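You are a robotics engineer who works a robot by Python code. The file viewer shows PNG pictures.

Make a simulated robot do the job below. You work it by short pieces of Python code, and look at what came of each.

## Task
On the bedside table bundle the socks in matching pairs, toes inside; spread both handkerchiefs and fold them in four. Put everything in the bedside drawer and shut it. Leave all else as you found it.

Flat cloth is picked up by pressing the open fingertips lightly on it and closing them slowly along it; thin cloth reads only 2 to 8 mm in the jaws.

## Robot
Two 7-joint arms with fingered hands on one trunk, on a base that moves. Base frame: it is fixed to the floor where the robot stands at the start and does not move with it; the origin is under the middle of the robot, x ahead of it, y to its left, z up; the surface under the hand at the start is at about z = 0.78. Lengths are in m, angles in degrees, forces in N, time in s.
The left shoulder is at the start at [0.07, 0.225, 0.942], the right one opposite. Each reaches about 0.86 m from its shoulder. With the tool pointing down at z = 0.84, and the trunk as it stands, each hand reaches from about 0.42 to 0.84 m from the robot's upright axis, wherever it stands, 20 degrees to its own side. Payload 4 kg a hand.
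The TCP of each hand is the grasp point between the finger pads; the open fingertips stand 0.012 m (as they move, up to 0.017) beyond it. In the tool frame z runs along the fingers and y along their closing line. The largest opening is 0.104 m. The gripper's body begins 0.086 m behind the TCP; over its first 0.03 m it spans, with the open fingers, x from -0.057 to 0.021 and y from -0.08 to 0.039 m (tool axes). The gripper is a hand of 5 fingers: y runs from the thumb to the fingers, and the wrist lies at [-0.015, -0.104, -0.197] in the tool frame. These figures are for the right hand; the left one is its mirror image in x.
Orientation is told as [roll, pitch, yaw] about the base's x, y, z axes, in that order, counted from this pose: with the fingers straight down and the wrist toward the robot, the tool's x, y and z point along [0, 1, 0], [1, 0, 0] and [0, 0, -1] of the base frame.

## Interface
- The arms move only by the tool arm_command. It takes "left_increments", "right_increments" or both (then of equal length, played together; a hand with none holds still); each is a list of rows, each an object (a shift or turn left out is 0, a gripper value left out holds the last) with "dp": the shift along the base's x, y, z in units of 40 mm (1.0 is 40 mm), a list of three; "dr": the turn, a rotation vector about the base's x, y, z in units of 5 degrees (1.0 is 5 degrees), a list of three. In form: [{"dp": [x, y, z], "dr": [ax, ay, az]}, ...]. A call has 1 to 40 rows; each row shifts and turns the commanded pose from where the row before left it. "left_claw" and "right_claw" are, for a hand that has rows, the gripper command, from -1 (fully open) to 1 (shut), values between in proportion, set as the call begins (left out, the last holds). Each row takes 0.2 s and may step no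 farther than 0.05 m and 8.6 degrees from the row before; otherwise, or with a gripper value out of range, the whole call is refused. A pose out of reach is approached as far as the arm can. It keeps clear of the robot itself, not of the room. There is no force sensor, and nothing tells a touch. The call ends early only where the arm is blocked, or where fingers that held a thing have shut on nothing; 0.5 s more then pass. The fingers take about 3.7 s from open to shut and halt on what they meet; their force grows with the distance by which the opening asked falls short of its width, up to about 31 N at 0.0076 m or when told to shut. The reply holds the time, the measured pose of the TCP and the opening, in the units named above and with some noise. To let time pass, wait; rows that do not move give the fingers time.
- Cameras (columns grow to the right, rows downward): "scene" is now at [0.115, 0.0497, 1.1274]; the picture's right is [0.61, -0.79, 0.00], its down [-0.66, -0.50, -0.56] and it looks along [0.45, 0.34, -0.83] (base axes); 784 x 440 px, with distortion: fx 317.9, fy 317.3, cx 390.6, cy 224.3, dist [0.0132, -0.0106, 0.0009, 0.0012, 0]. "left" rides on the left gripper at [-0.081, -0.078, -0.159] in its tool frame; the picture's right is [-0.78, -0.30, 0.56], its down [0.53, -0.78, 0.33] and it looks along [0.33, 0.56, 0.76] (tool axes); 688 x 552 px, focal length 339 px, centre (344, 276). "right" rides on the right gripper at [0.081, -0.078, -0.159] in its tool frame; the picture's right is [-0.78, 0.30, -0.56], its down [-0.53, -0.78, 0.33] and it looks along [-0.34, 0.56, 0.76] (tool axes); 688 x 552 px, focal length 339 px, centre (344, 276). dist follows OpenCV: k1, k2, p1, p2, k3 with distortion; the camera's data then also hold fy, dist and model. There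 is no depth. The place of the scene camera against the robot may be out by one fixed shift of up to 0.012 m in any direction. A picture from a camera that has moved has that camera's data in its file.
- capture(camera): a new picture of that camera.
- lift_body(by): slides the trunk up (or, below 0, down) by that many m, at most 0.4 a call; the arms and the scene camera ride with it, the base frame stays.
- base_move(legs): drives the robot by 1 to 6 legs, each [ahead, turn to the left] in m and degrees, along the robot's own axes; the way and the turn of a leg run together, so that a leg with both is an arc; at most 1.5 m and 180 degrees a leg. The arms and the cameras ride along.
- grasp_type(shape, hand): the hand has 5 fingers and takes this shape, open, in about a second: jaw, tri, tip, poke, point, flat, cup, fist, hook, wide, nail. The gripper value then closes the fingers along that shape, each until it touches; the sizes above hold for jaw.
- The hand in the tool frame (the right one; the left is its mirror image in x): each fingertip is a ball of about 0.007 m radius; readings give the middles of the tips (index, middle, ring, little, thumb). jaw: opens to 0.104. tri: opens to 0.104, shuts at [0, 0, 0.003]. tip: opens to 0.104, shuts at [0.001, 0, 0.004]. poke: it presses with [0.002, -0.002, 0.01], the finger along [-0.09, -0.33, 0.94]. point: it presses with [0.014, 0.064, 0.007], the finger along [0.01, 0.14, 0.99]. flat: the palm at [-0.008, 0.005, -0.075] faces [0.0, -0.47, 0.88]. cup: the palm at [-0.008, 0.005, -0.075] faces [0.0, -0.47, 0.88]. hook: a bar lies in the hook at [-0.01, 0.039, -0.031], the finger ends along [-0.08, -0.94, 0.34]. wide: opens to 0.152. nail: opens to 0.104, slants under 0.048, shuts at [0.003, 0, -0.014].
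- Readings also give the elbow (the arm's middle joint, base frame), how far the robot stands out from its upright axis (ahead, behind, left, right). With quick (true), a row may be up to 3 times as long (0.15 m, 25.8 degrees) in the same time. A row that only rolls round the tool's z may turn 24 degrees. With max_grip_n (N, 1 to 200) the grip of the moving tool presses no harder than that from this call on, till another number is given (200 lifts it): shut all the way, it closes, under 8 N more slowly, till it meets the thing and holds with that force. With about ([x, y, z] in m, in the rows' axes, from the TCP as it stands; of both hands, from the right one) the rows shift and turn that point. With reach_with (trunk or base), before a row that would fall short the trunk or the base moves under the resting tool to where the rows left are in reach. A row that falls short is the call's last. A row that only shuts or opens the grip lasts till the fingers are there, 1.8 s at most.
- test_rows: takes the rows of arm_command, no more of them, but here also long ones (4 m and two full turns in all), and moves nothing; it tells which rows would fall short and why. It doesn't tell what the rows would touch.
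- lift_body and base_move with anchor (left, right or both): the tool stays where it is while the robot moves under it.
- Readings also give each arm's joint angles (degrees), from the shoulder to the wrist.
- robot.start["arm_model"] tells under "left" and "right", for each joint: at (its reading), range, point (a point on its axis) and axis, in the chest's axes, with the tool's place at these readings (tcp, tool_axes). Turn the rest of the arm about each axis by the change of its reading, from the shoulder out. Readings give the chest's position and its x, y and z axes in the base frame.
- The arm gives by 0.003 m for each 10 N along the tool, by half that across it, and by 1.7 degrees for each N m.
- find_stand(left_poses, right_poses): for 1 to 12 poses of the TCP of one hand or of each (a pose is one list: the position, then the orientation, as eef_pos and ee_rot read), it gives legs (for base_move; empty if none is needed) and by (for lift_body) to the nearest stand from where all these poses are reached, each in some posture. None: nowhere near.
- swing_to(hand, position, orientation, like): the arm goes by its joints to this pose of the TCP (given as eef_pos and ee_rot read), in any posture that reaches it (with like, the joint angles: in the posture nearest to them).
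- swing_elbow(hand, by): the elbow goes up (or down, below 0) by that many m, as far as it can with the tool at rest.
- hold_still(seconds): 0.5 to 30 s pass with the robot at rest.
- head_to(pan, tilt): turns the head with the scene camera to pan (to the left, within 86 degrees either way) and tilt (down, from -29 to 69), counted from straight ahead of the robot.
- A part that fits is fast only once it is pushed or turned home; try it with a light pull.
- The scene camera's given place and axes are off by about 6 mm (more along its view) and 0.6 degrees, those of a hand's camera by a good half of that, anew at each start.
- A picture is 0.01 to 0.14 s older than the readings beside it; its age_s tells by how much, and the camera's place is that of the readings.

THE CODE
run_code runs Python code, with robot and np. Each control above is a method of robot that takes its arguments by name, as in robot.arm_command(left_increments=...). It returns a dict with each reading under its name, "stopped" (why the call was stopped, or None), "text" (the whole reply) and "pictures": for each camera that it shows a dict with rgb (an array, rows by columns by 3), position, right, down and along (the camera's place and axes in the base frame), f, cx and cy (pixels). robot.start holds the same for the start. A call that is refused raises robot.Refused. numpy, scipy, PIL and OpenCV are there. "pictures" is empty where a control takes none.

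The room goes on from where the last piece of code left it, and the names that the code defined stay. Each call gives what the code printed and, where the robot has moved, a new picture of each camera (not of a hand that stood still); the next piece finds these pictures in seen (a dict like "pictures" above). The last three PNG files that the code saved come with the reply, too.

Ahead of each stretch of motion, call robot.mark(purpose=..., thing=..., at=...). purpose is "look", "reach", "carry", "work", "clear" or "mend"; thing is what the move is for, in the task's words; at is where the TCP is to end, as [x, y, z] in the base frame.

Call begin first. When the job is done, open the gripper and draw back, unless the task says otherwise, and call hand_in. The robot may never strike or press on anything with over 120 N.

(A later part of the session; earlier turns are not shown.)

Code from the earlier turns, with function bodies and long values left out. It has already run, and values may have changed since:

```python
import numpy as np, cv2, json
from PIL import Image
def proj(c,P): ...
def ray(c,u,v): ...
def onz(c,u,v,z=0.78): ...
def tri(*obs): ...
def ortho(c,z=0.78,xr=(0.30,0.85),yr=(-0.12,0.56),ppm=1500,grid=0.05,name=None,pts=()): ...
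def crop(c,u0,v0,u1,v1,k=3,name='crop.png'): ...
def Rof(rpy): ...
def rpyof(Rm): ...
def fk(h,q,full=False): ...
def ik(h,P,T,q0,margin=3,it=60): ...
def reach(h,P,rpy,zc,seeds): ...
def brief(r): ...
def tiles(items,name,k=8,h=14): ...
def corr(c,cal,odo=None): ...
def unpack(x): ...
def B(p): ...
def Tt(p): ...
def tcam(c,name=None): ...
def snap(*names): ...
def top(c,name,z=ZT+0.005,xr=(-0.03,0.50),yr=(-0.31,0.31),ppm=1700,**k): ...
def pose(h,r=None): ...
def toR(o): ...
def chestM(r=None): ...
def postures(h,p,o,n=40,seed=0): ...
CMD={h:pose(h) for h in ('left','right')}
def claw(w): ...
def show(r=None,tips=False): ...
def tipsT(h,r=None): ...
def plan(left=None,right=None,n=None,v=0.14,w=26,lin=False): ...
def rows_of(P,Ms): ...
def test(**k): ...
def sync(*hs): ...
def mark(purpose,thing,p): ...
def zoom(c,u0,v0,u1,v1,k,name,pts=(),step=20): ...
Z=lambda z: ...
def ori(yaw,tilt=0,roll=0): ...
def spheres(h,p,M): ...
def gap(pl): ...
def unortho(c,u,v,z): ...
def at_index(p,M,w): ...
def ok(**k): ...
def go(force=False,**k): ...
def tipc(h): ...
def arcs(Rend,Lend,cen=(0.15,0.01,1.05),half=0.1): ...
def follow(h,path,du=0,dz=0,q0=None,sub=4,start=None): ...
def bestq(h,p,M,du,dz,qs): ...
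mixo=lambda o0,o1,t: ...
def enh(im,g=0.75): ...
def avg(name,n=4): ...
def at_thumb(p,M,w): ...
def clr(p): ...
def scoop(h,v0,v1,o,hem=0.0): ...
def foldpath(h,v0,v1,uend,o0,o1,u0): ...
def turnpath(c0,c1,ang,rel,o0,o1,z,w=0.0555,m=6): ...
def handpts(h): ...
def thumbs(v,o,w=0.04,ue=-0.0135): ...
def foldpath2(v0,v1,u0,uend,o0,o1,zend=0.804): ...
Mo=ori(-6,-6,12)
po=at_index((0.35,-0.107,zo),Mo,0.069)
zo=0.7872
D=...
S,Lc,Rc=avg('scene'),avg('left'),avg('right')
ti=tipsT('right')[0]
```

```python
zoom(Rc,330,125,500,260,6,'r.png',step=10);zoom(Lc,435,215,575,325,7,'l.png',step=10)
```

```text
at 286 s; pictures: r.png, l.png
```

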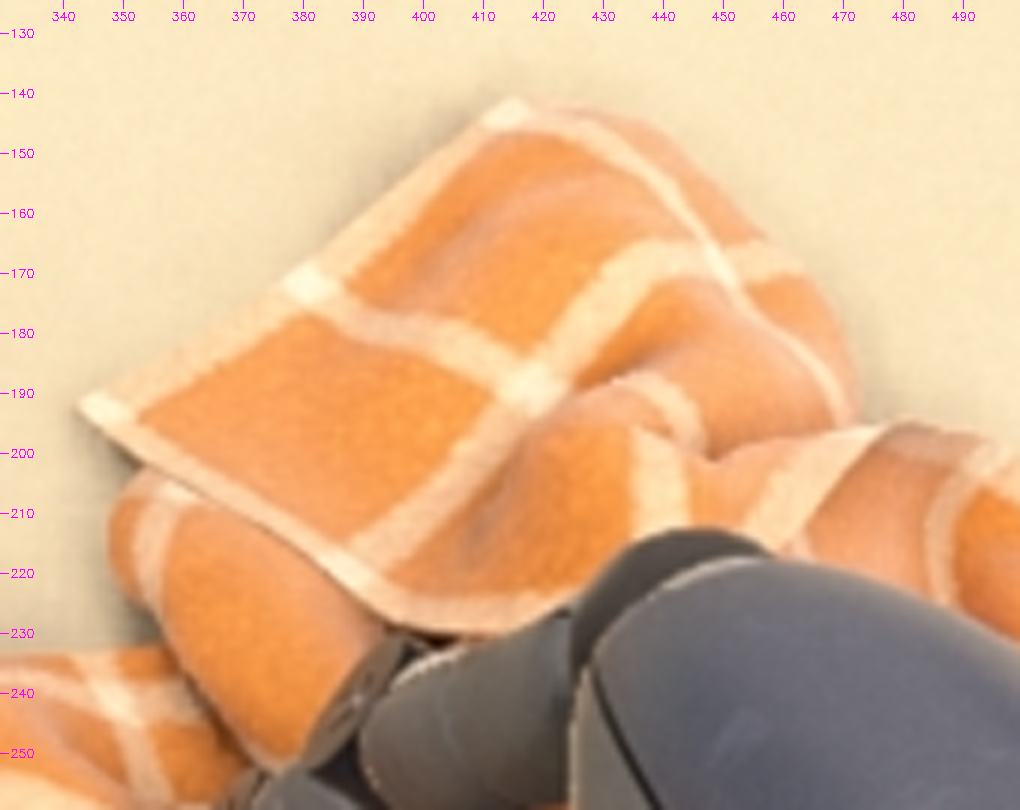

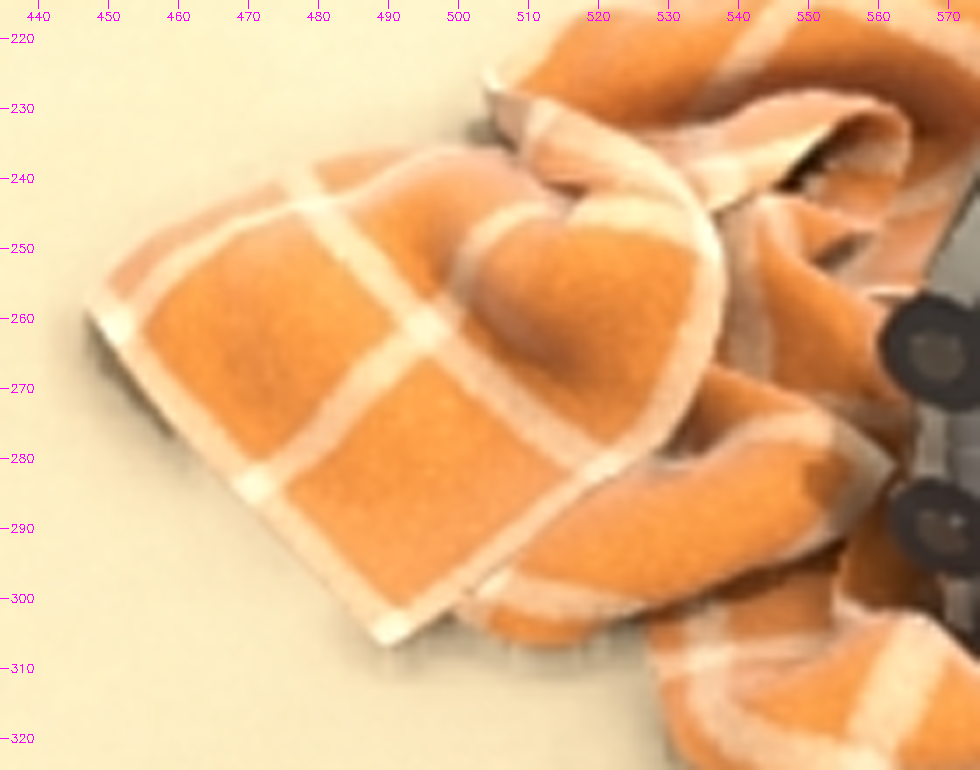

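```python
for nm,o in dict(tip=((Lc,489.5,307),(Rc,342,192),(S,361.5,212)),e1=((Lc,471,284),(Rc,381,172)),e2=((Lc,452,261),(Rc,414,143)),f1=((Lc,520,281),(Rc,389,221)),cr=((Lc,495,261),(Rc,417,189)),lobe=((Lc,506,298),(Rc,358,206)),A=((Lc,555,325),(Rc,313,256),(S,365,234))).items():
    p,e=tri(*o); print(nm,p.round(4),e)
```

```text
tip [0.1234 0.0653 0.7825] [0.0007, 0.0014, 0.001]
e1 [0.1606 0.0509 0.7822] [0.0008, 0.0008]
e2 [0.1963 0.0416 0.7922] [0.0008, 0.0008]
f1 [0.1184 0.0253 0.7901] [0.0013, 0.0013]
cr [0.1523 0.0203 0.7969] [0.0016, 0.0016]
lobe [0.1159 0.0498 0.7877] [0.0007, 0.0007]
A [0.0618 0.0541 0.7906] [0.0019, 0.0014, 0.0008]
at 286 s; pictures: none, as the robot has not moved
```

```python
r0=CMD['right']
Mb=ori(-32,-8,-15); zb=0.7868
pb=at_index((0.143,0.046,zb),Mb,0.056)
Lw=[(CMD['left'][0]+[0.002,-0.002,0],None),((0.1,0.16,0.89),ori(-26,6,-18)),(pb+Z(0.03),Mb),(pb,Mb)]
Rw=[(r0[0]+Z(0.035),None),((0.02,-0.08,0.885),ori(10,-2,22)),((0.03,-0.16,0.92),ori(8,4,28)),((0.035,-0.17,0.925),ori(8,5,30))]
print(ok(left=Lw,right=Rw,n=[3,5,5,4]))
mark('reach','orange handkerchief: flat corner',pb)
go(left=Lw,right=Rw,n=[3,5,5,4],tips=True)
S,Lc,Rc=snap('scene','left','right');zoom(Lc,280,170,560,420,4,'l.png')
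```

```text
(True, 'every row is in reach', np.float64(0.16))
t=289.5 stopped=None chest z=1.1
 left: p=[0.1163, 0.0646, 0.7973] rpy=[-14.9, 7.8, -32.0] err_mm=[1.7, -0.4, 1.8] 0.2deg w=0.0522 q=[45, 24, -40, 92, 54, -80, 16] el=[-0.15, 0.34, 0.89]
    tips [[0.0007, 0.0341, 0.0042], [0.0084, -0.004, -0.0467], [0.0258, -0.0066, -0.0548], [0.0365, -0.0077, -0.0624], [-0.0003, -0.0351, 0.0033]] low z [0.7815, 0.8334, 0.8371, 0.8418, 0.792]
 right: p=[0.0363, -0.1698, 0.9244] rpy=[30.0, -5.0, 7.9] err_mm=[1.3, 0.2, -0.6] 0.1deg w=0.0668 q=[41, 64, -38, 127, -113, 57, -125] el=[-0.27, -0.52, 0.99]
    tips [[0.0005, 0.0426, 0.0037], [-0.0073, -0.0026, -0.0469], [-0.0249, -0.0061, -0.0546], [-0.0369, -0.0075, -0.0618], [0.0001, -0.0431, 0.0034]] low z [0.9182, 0.954, 0.9516, 0.9517, 0.9108]
at 290 s; pictures: scene, right, left, l.png
```

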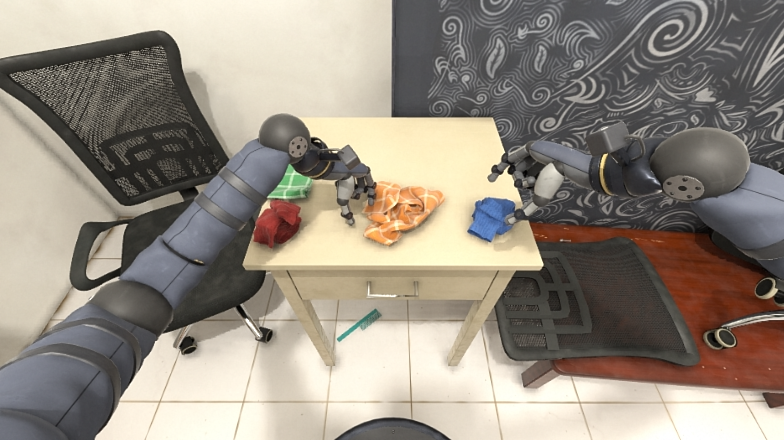

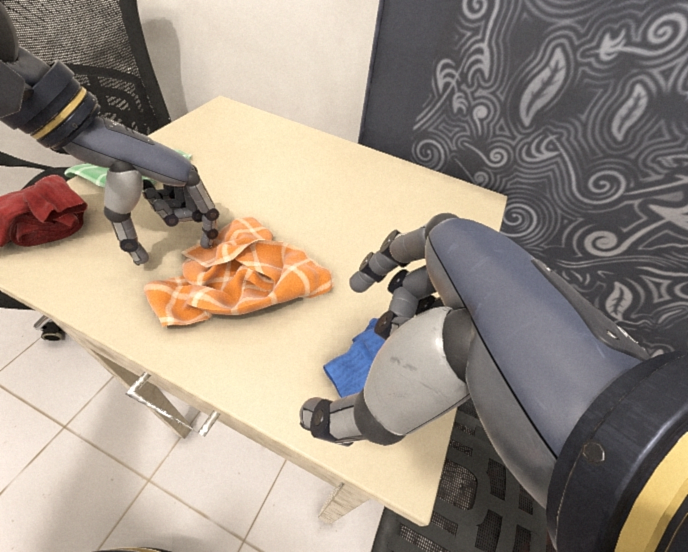

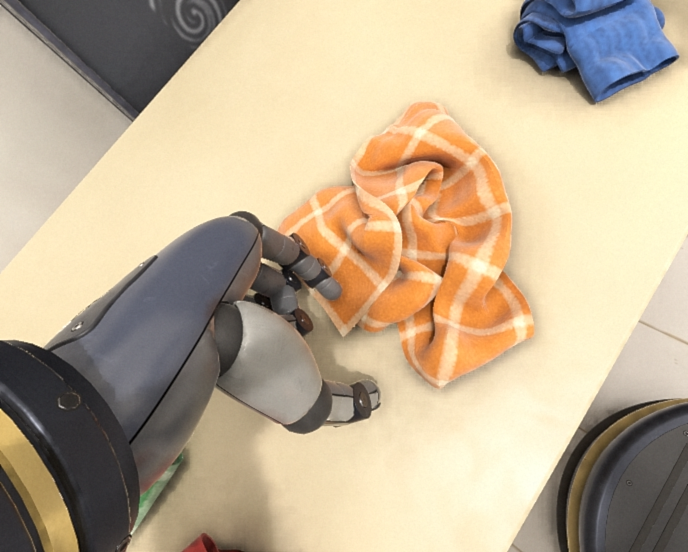

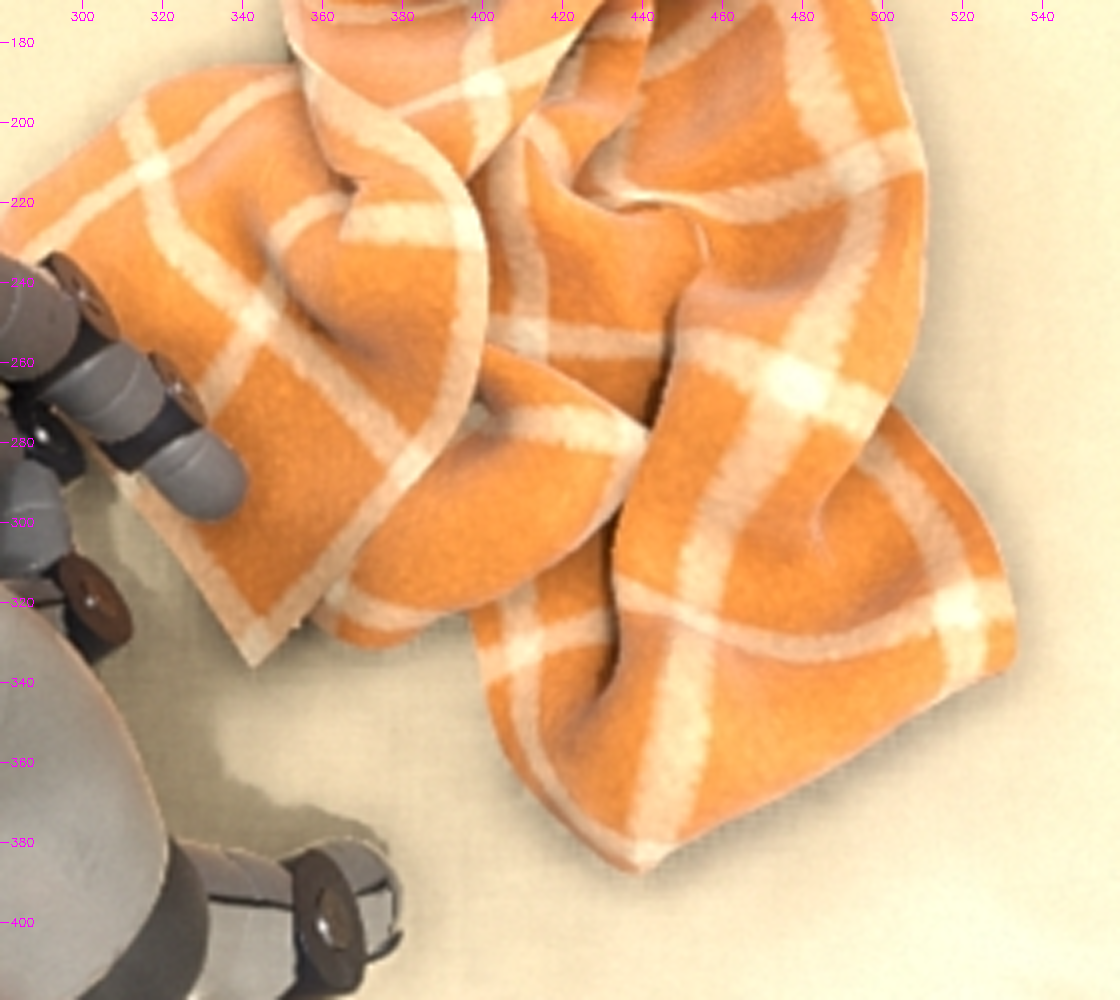

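```python
zb=0.7872
mark('work','orange handkerchief: draw its corner to the front edge',(-0.03,0.12,0.797))
M1=ori(-26,-8,-15);M2=ori(-22,-8,-15)
go(left=[(at_index((0.11,0.08,zb),M1,0.054),M1),(at_index((0.05,0.108,zb),M2,0.054),M2)],n=[4,5],tips=True)
S,Lc,Rc=snap('scene','left','right');zoom(Lc,280,150,560,420,4,'l.png');top(S,'t.png',xr=(-0.05,0.3),yr=(-0.2,0.3),ppm=2000)
```

```text
t=291.8 stopped=None chest z=1.1
 left: p=[0.0219, 0.1208, 0.7976] rpy=[-15.1, 7.4, -22.1] err_mm=[2.3, -0.6, 1.8] 0.6deg w=0.0546 q=[30, 38, -34, 118, 50, -82, 32] el=[-0.23, 0.42, 0.88]
    tips [[0.0007, 0.0341, 0.0042], [0.0084, -0.004, -0.0467], [0.0258, -0.0066, -0.0548], [0.0365, -0.0077, -0.0624], [-0.0003, -0.0351, 0.0033]] low z [0.782, 0.8337, 0.8373, 0.8419, 0.792]
 right: p=[0.036, -0.1703, 0.9244] rpy=[30.0, -4.9, 7.9] err_mm=[1.0, -0.3, -0.6] 0.2deg w=0.0668 q=[41, 64, -38, 127, -113, 57, -125] el=[-0.27, -0.52, 0.99]
    tips [[0.0005, 0.0426, 0.0037], [-0.0073, -0.0026, -0.0469], [-0.0249, -0.0061, -0.0546], [-0.0369, -0.0075, -0.0618], [0.0001, -0.0431, 0.0034]] low z [0.9181, 0.954, 0.9516, 0.9517, 0.9108]
at 292 s; pictures: scene, left, l.png, t.png
```

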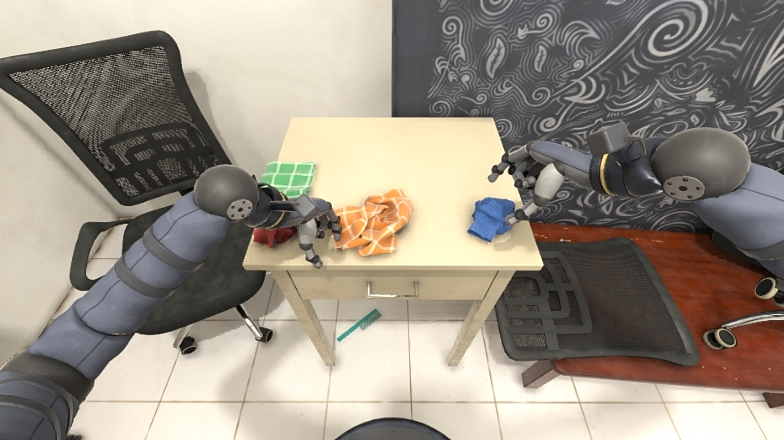

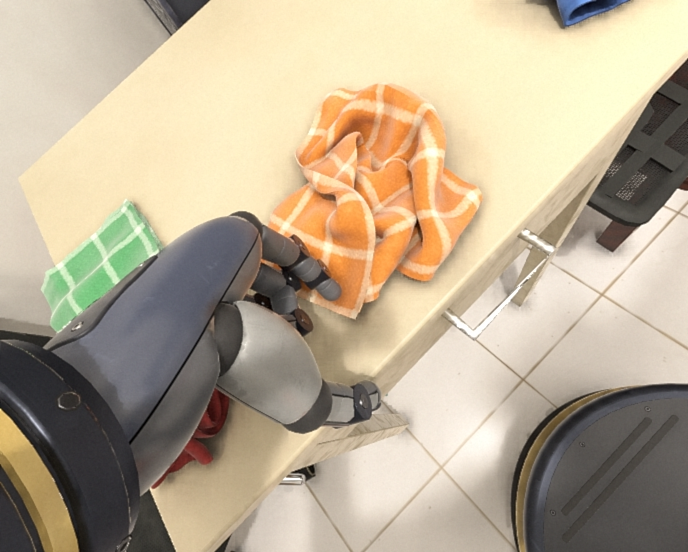

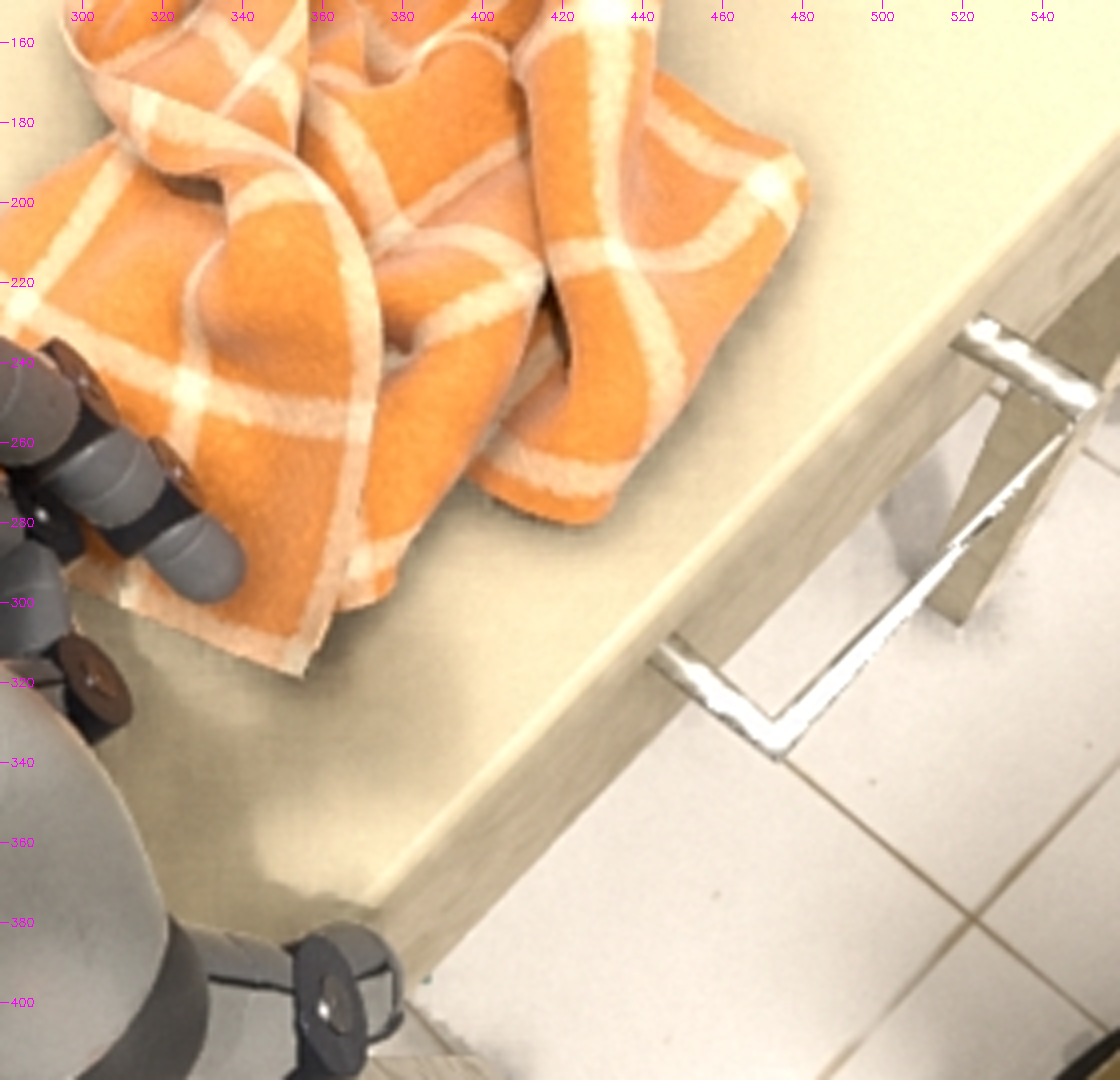

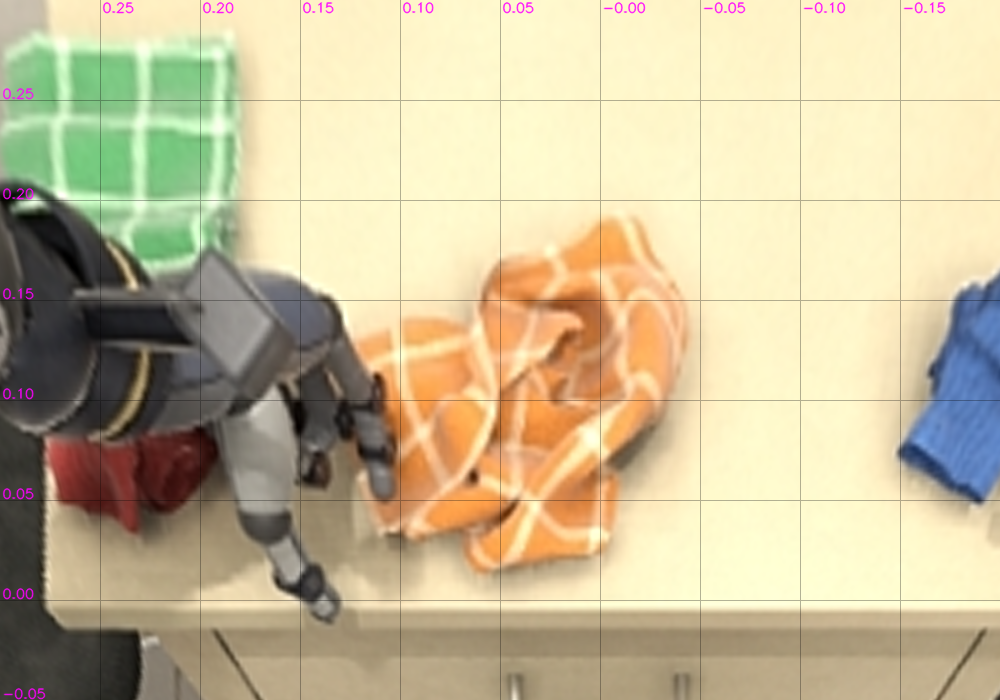

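```python
M3=ori(-22,-6,-15); oe1=(-25,52,-15)
p3=at_index((-0.0065,0.116,zb),M3,0.054)
E=thumbs(0.117,oe1,w=0.055)
Lw=[(p3,M3),(p3+[0,0,0.012],ori(-22,0,-15)),((-0.03,0.126,0.803),ori(-24,30,-15))]+E[:3]
print(ok(left=Lw,n=[6,2,5,4,2,2]))
go(left=Lw[:1],n=[6],quiet=True)
S,Lc=snap('scene','left');print(onz(Lc,355,318,0.785));zoom(Lc,280,200,480,400,4,'l0.png')
mark('reach','orange handkerchief: corner',E[2][0])
go(left=Lw[1:],n=[2,5,4,2,2],tips=True)
S,Lc,Rc=snap('scene','left','right');tl=tipsT('left')[4];zoom(Lc,290,250,520,440,4,'l.png',pts=[tl]);zoom(S,300,230,400,300,9,'s.png',pts=[tl])
```

```text
(True, 'every row is in reach', np.float64(0.249))
[-0.02595575  0.11696951  0.785     ]
t=296.9 stopped=None chest z=1.0999
 left: p=[0.0058, 0.1091, 0.7924] rpy=[-15.4, -51.7, -24.6] err_mm=[1.3, -0.4, -1.4] 0.4deg w=0.0549 q=[-13, 41, -23, 121, 16, 1, 24] el=[-0.41, 0.44, 0.85]
    tips [[0.0007, 0.0341, 0.0042], [0.0084, -0.004, -0.0467], [0.0258, -0.0066, -0.0548], [0.0365, -0.0077, -0.0624], [-0.0003, -0.0351, 0.0033]] low z [0.8095, 0.8088, 0.8087, 0.8106, 0.7559]
 right: p=[0.0364, -0.1702, 0.9241] rpy=[30.0, -4.9, 7.9] err_mm=[1.4, -0.2, -0.9] 0.2deg w=0.0668 q=[41, 64, -38, 127, -113, 57, -125] el=[-0.27, -0.52, 0.99]
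    tips [[0.0005, 0.0426, 0.0037], [-0.0073, -0.0026, -0.0469], [-0.0249, -0.0061, -0.0546], [-0.0369, -0.0075, -0.0618], [0.0001, -0.0431, 0.0034]] low z [0.9178, 0.9537, 0.9513, 0.9514, 0.9105]
at 297 s; pictures: scene, left, l0.png, l.png, s.png
```

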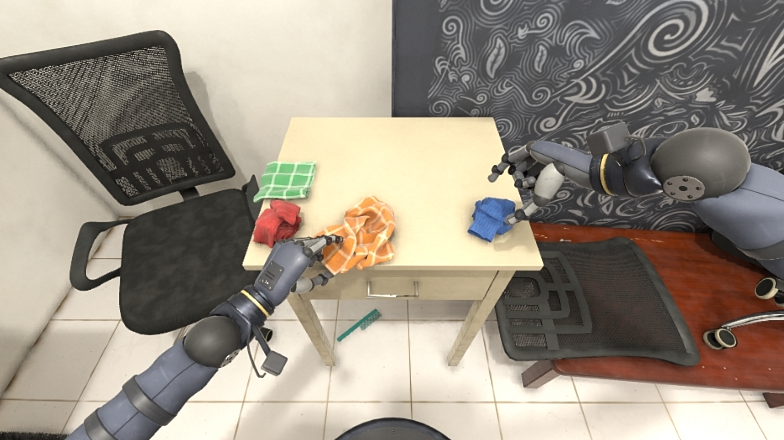

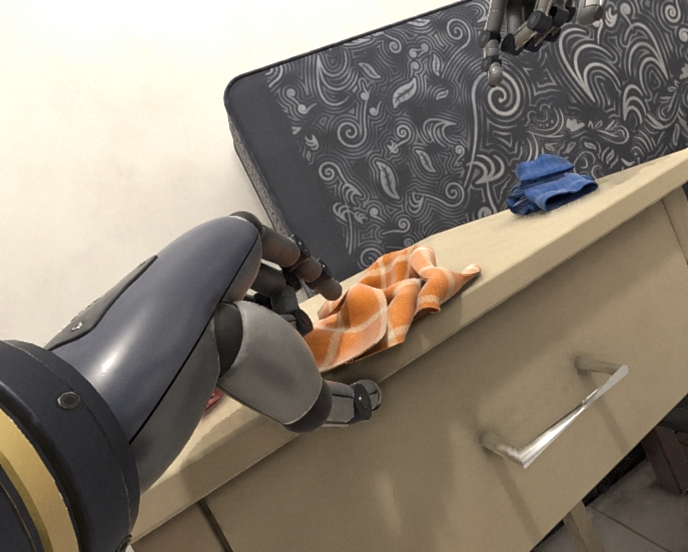

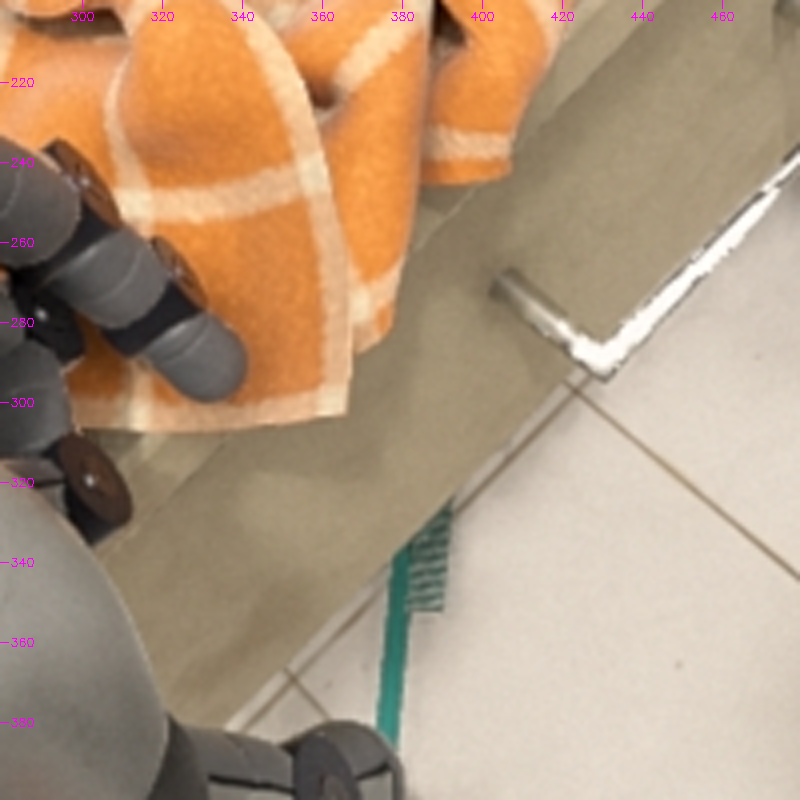

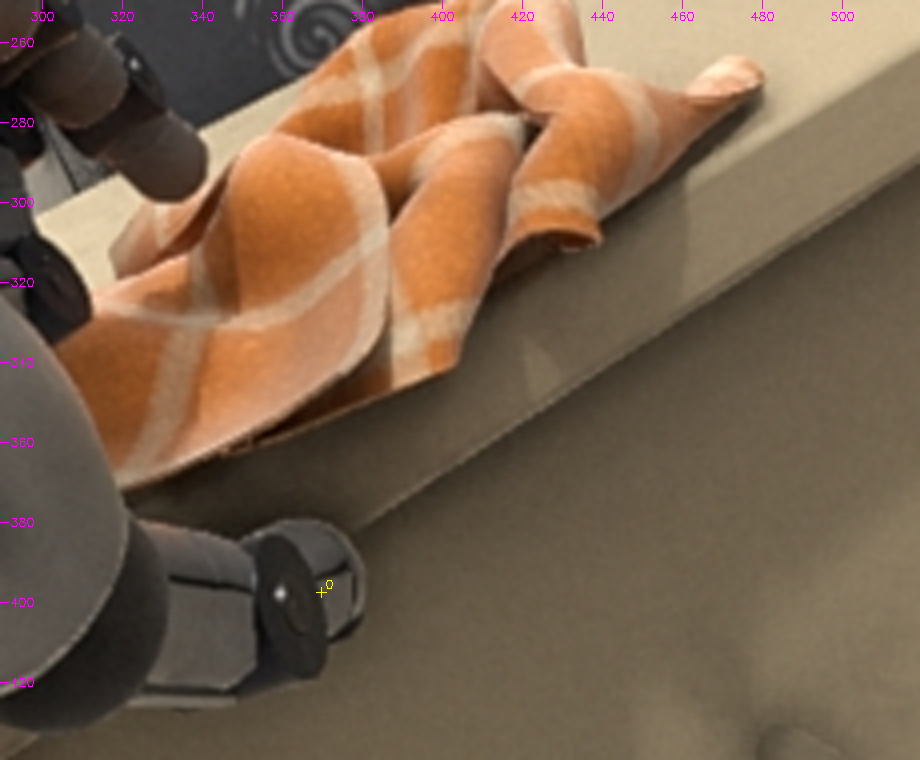

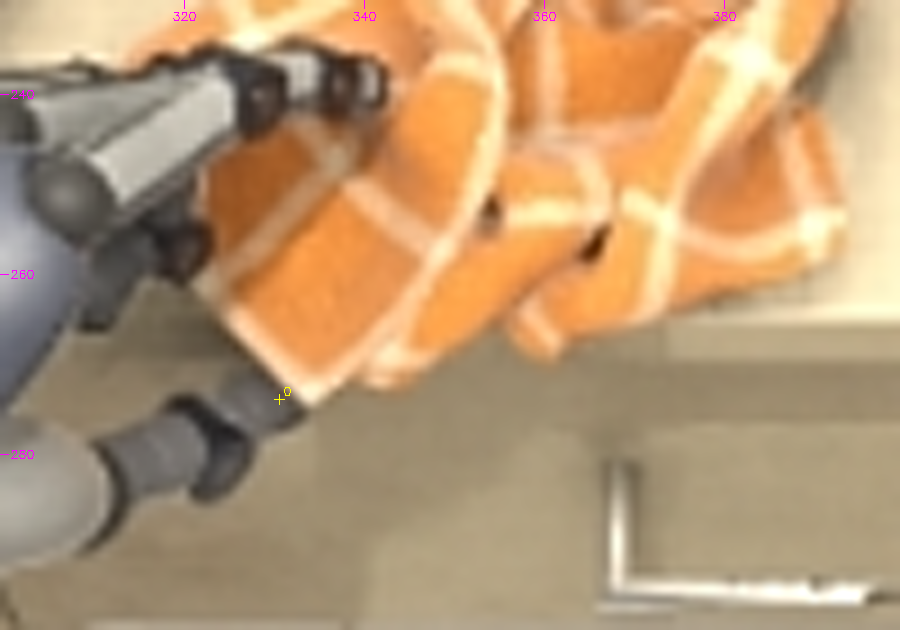

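```python
print('tip',onz(S,334,275,0.785),onz(S,334,275,0.79),'lobe',tri((S,343,272),(Lc,403,342)))
for uv in [(403,342),(380,350),(360,357),(345,362),(322,371)]: print(uv,onz(Lc,*uv,0.783).round(4))
print(proj(Rc,(-0.02,0.105,0.785)),tl)
zoom(Rc,20,220,160,330,7,'r.png',pts=[tl],step=10)
```

```text
tip [-0.02660408  0.1050056   0.785     ] [-0.02934798  0.10402497  0.79      ] lobe (array([-0.01931956,  0.08919638,  0.7818296 ]), [0.0009, 0.0009])
(403, 342) [-0.024   0.0902  0.783 ]
(380, 350) [-0.0157  0.1005  0.783 ]
(360, 357) [-0.0081  0.11    0.783 ]
(345, 362) [-0.0019  0.1173  0.783 ]
(322, 371) [0.0061 0.1297 0.783 ]
[ 37.07810899 332.5164793 ] [-0.0122285   0.11606625  0.76293189]
at 297 s; pictures: r.png
```

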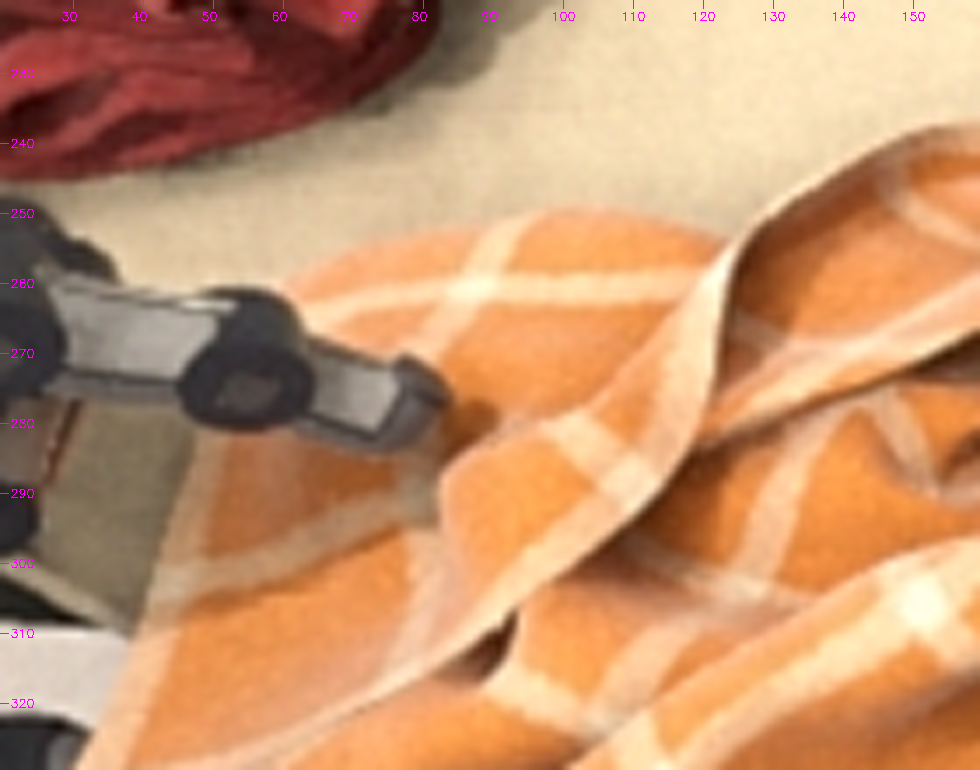

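```python
E=thumbs(0.107,oe1,w=0.055,ue=-0.015)
go(left=[(E[2][0]+Z(0.003),None),E[3]],n=[2,3],quiet=True)
yl=CMD['left'][1][:,1]
go(left=[(CMD['left'][0]-0.019*yl+[0.002,0,0],None)],n=[10],lw=0,grip=12,tips=True)
S,Lc,Rc=snap('scene','left','right');zoom(Lc,290,250,520,440,4,'l.png');zoom(S,300,220,400,290,9,'s.png');zoom(Rc,0,250,140,380,6,'r.png')
```

```text
t=302.6 stopped=None chest z=1.0999
 left: p=[-0.0048, 0.1044, 0.8002] rpy=[-15.4, -51.7, -24.6] err_mm=[0.7, 0.0, -0.6] 0.4deg w=0.0 q=[-15, 41, -22, 124, 16, -1, 23] el=[-0.42, 0.43, 0.85]
    tips [[-0.0009, 0.0037, 0.0044], [0.0082, -0.0031, -0.058], [0.0247, -0.0046, -0.0663], [0.0362, -0.0062, -0.0712], [0.0009, -0.0085, 0.0042]] low z [0.7936, 0.8241, 0.8251, 0.8249, 0.7839]
 right: p=[0.0364, -0.1701, 0.9242] rpy=[30.0, -4.9, 7.9] err_mm=[1.4, -0.1, -0.8] 0.2deg w=0.0668 q=[41, 64, -38, 127, -113, 57, -125] el=[-0.27, -0.52, 0.99]
    tips [[0.0005, 0.0426, 0.0037], [-0.0073, -0.0026, -0.0469], [-0.0249, -0.0061, -0.0546], [-0.0369, -0.0075, -0.0618], [0.0001, -0.0431, 0.0034]] low z [0.9179, 0.9538, 0.9514, 0.9515, 0.9106]
at 303 s; pictures: scene, left, l.png, s.png, r.png
```

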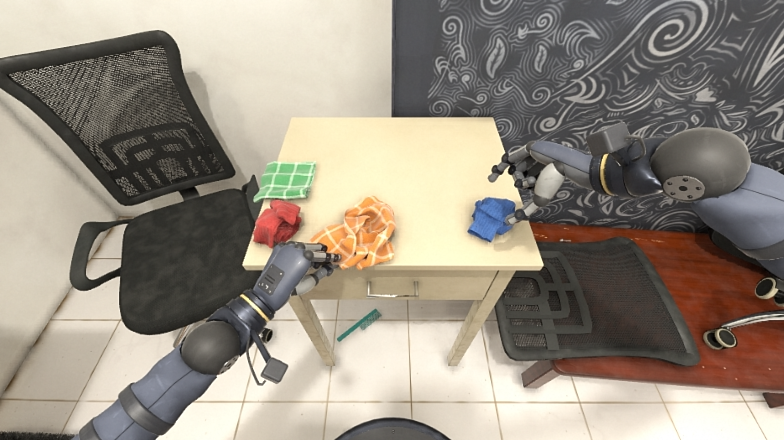

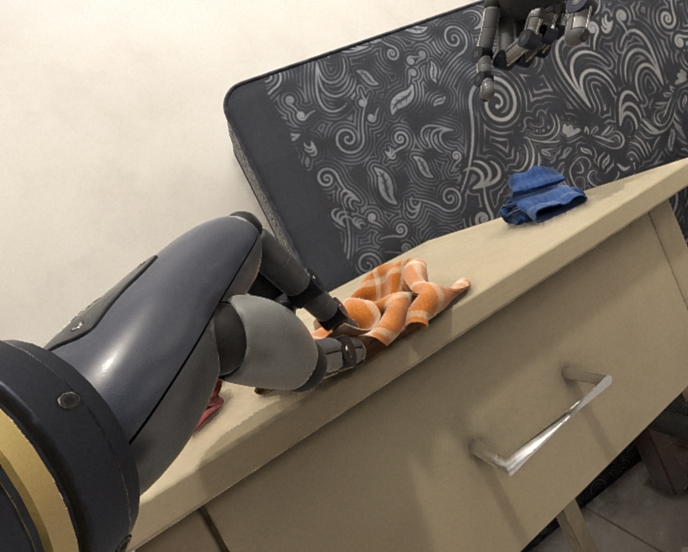

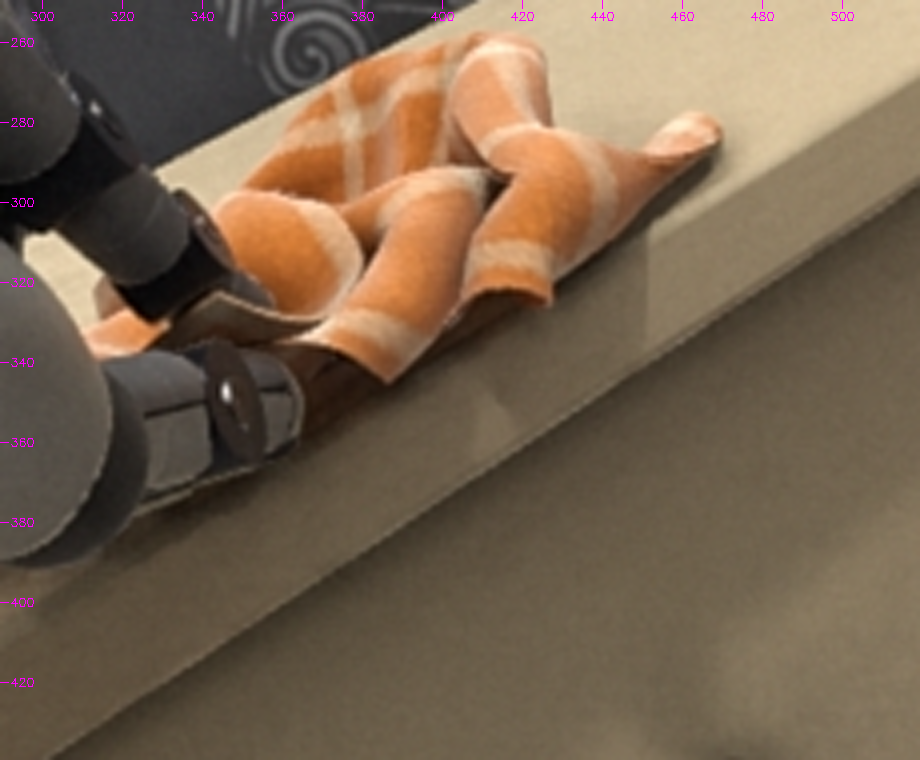

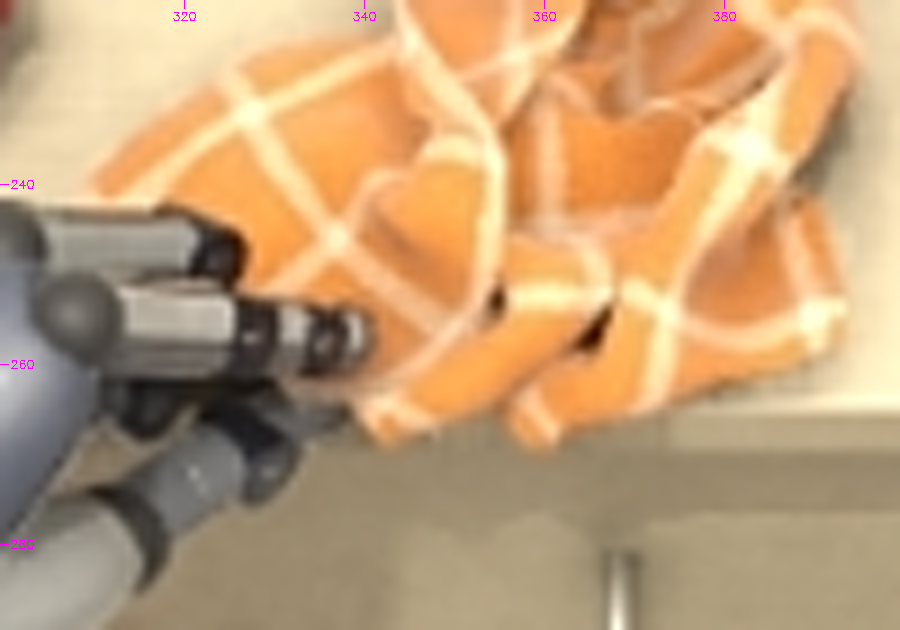

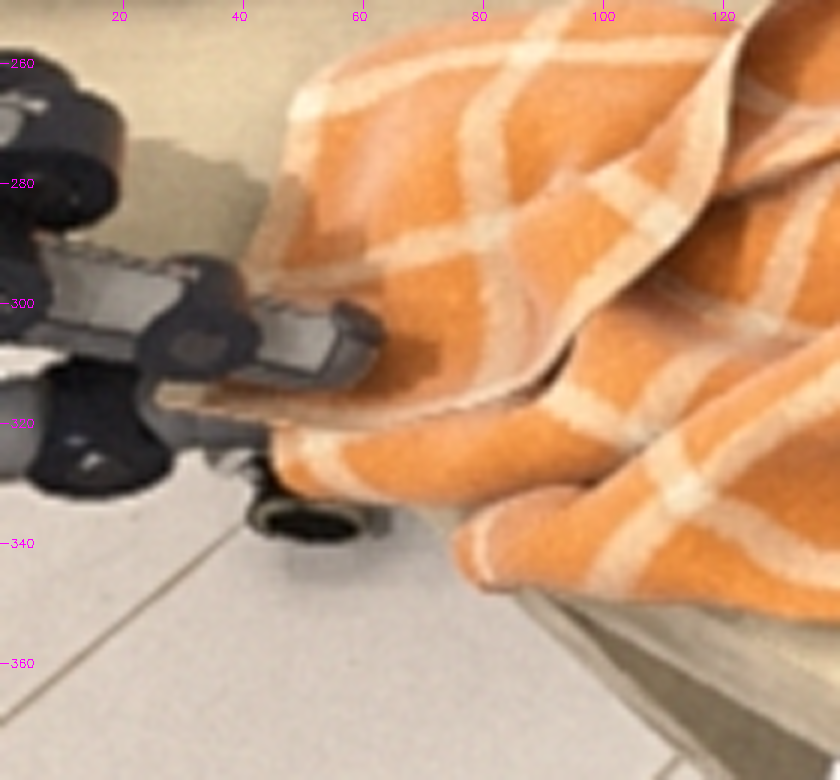

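```python
Lw=[((0.02,0.095,0.86),ori(-27,50,-13)),((0.08,0.075,0.99),ori(-36,47,-6)),((0.135,0.07,1.125),ori(-45,45,0))]
mark('work','orange handkerchief: lift it by the corner',Lw[-1][0])
go(left=Lw,n=[4,6,7],tips=True)
S,Lc,Rc=avg('scene'),avg('left'),avg('right')
zoom(S,280,0,480,240,4,'s.png')
```

```text
t=306.4 stopped=None chest z=1.0999
 left: p=[0.1356, 0.0695, 1.1242] rpy=[-0.5, -45.1, -44.6] err_mm=[0.6, -0.5, -0.8] 0.4deg w=0.0 q=[62, 41, -35, 114, 62, -50, 16] el=[-0.14, 0.43, 0.99]
    tips [[-0.0009, 0.0037, 0.0044], [0.0082, -0.0031, -0.058], [0.0247, -0.0046, -0.0663], [0.0362, -0.0062, -0.0712], [0.0009, -0.0085, 0.0042]] low z [1.1167, 1.1559, 1.1606, 1.1628, 1.1082]
 right: p=[0.0365, -0.1701, 0.9241] rpy=[30.0, -4.9, 7.9] err_mm=[1.5, -0.1, -0.9] 0.2deg w=0.0668 q=[41, 64, -38, 127, -113, 57, -125] el=[-0.27, -0.52, 0.99]
    tips [[0.0005, 0.0426, 0.0037], [-0.0073, -0.0026, -0.0469], [-0.0249, -0.0061, -0.0546], [-0.0369, -0.0075, -0.0618], [0.0001, -0.0431, 0.0034]] low z [0.9178, 0.9537, 0.9513, 0.9514, 0.9105]
at 307 s; pictures: scene, left, s.png
```

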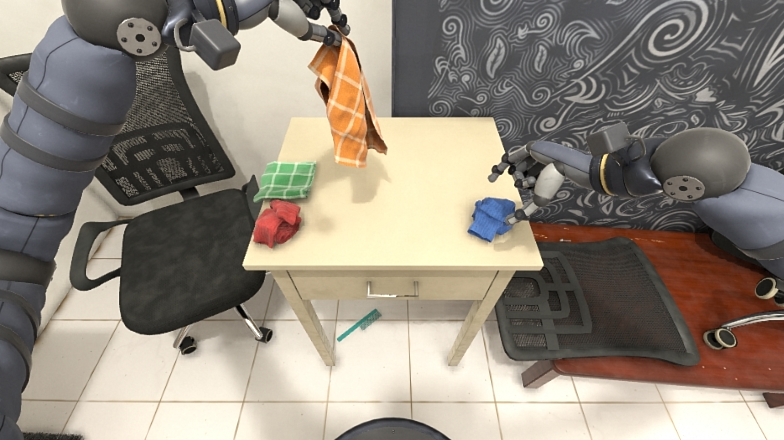

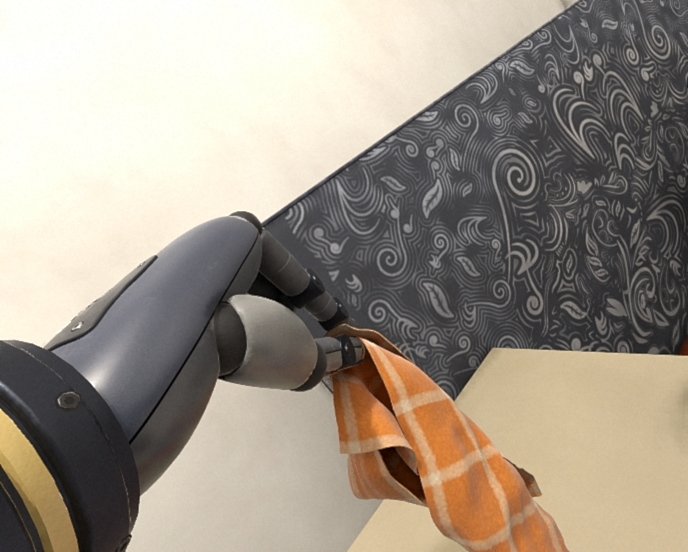

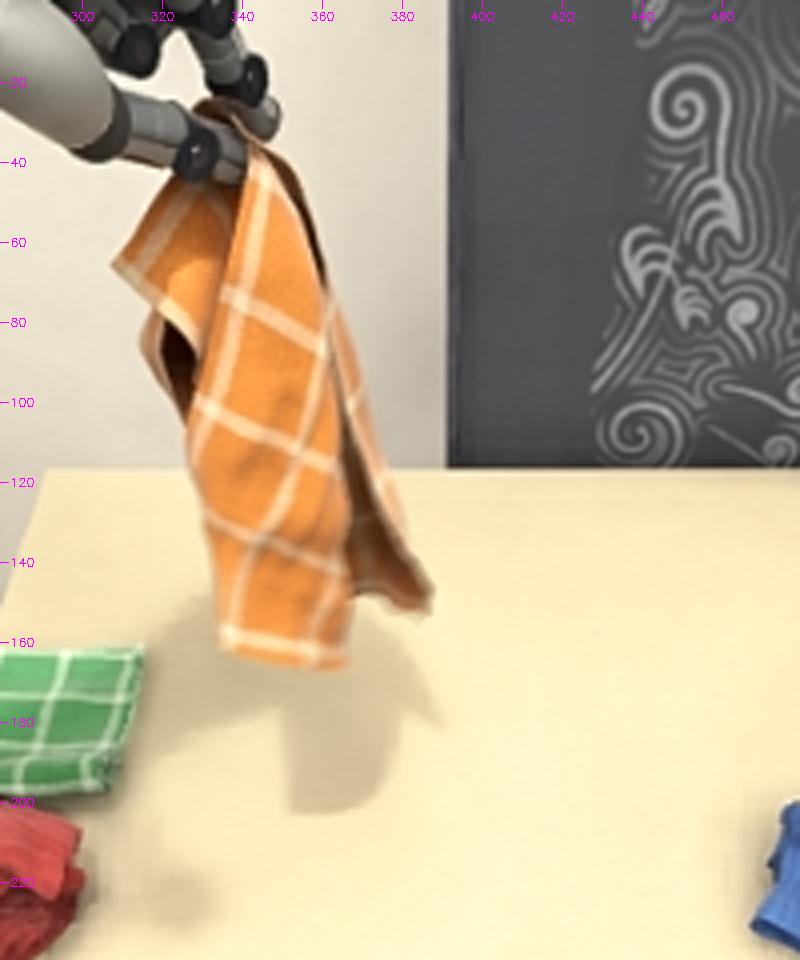

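```python
Image.fromarray(cv2.resize(np.ascontiguousarray(Rc['rgb']),None,fx=1.6,fy=1.6,interpolation=cv2.INTER_CUBIC)).save('r.png')
zoom(Lc,310,300,600,552,3.5,'l.png')
zoom(S,320,100,400,180,11,'s.png',step=10)
```

```text
at 307 s; pictures: r.png, l.png, s.png
```

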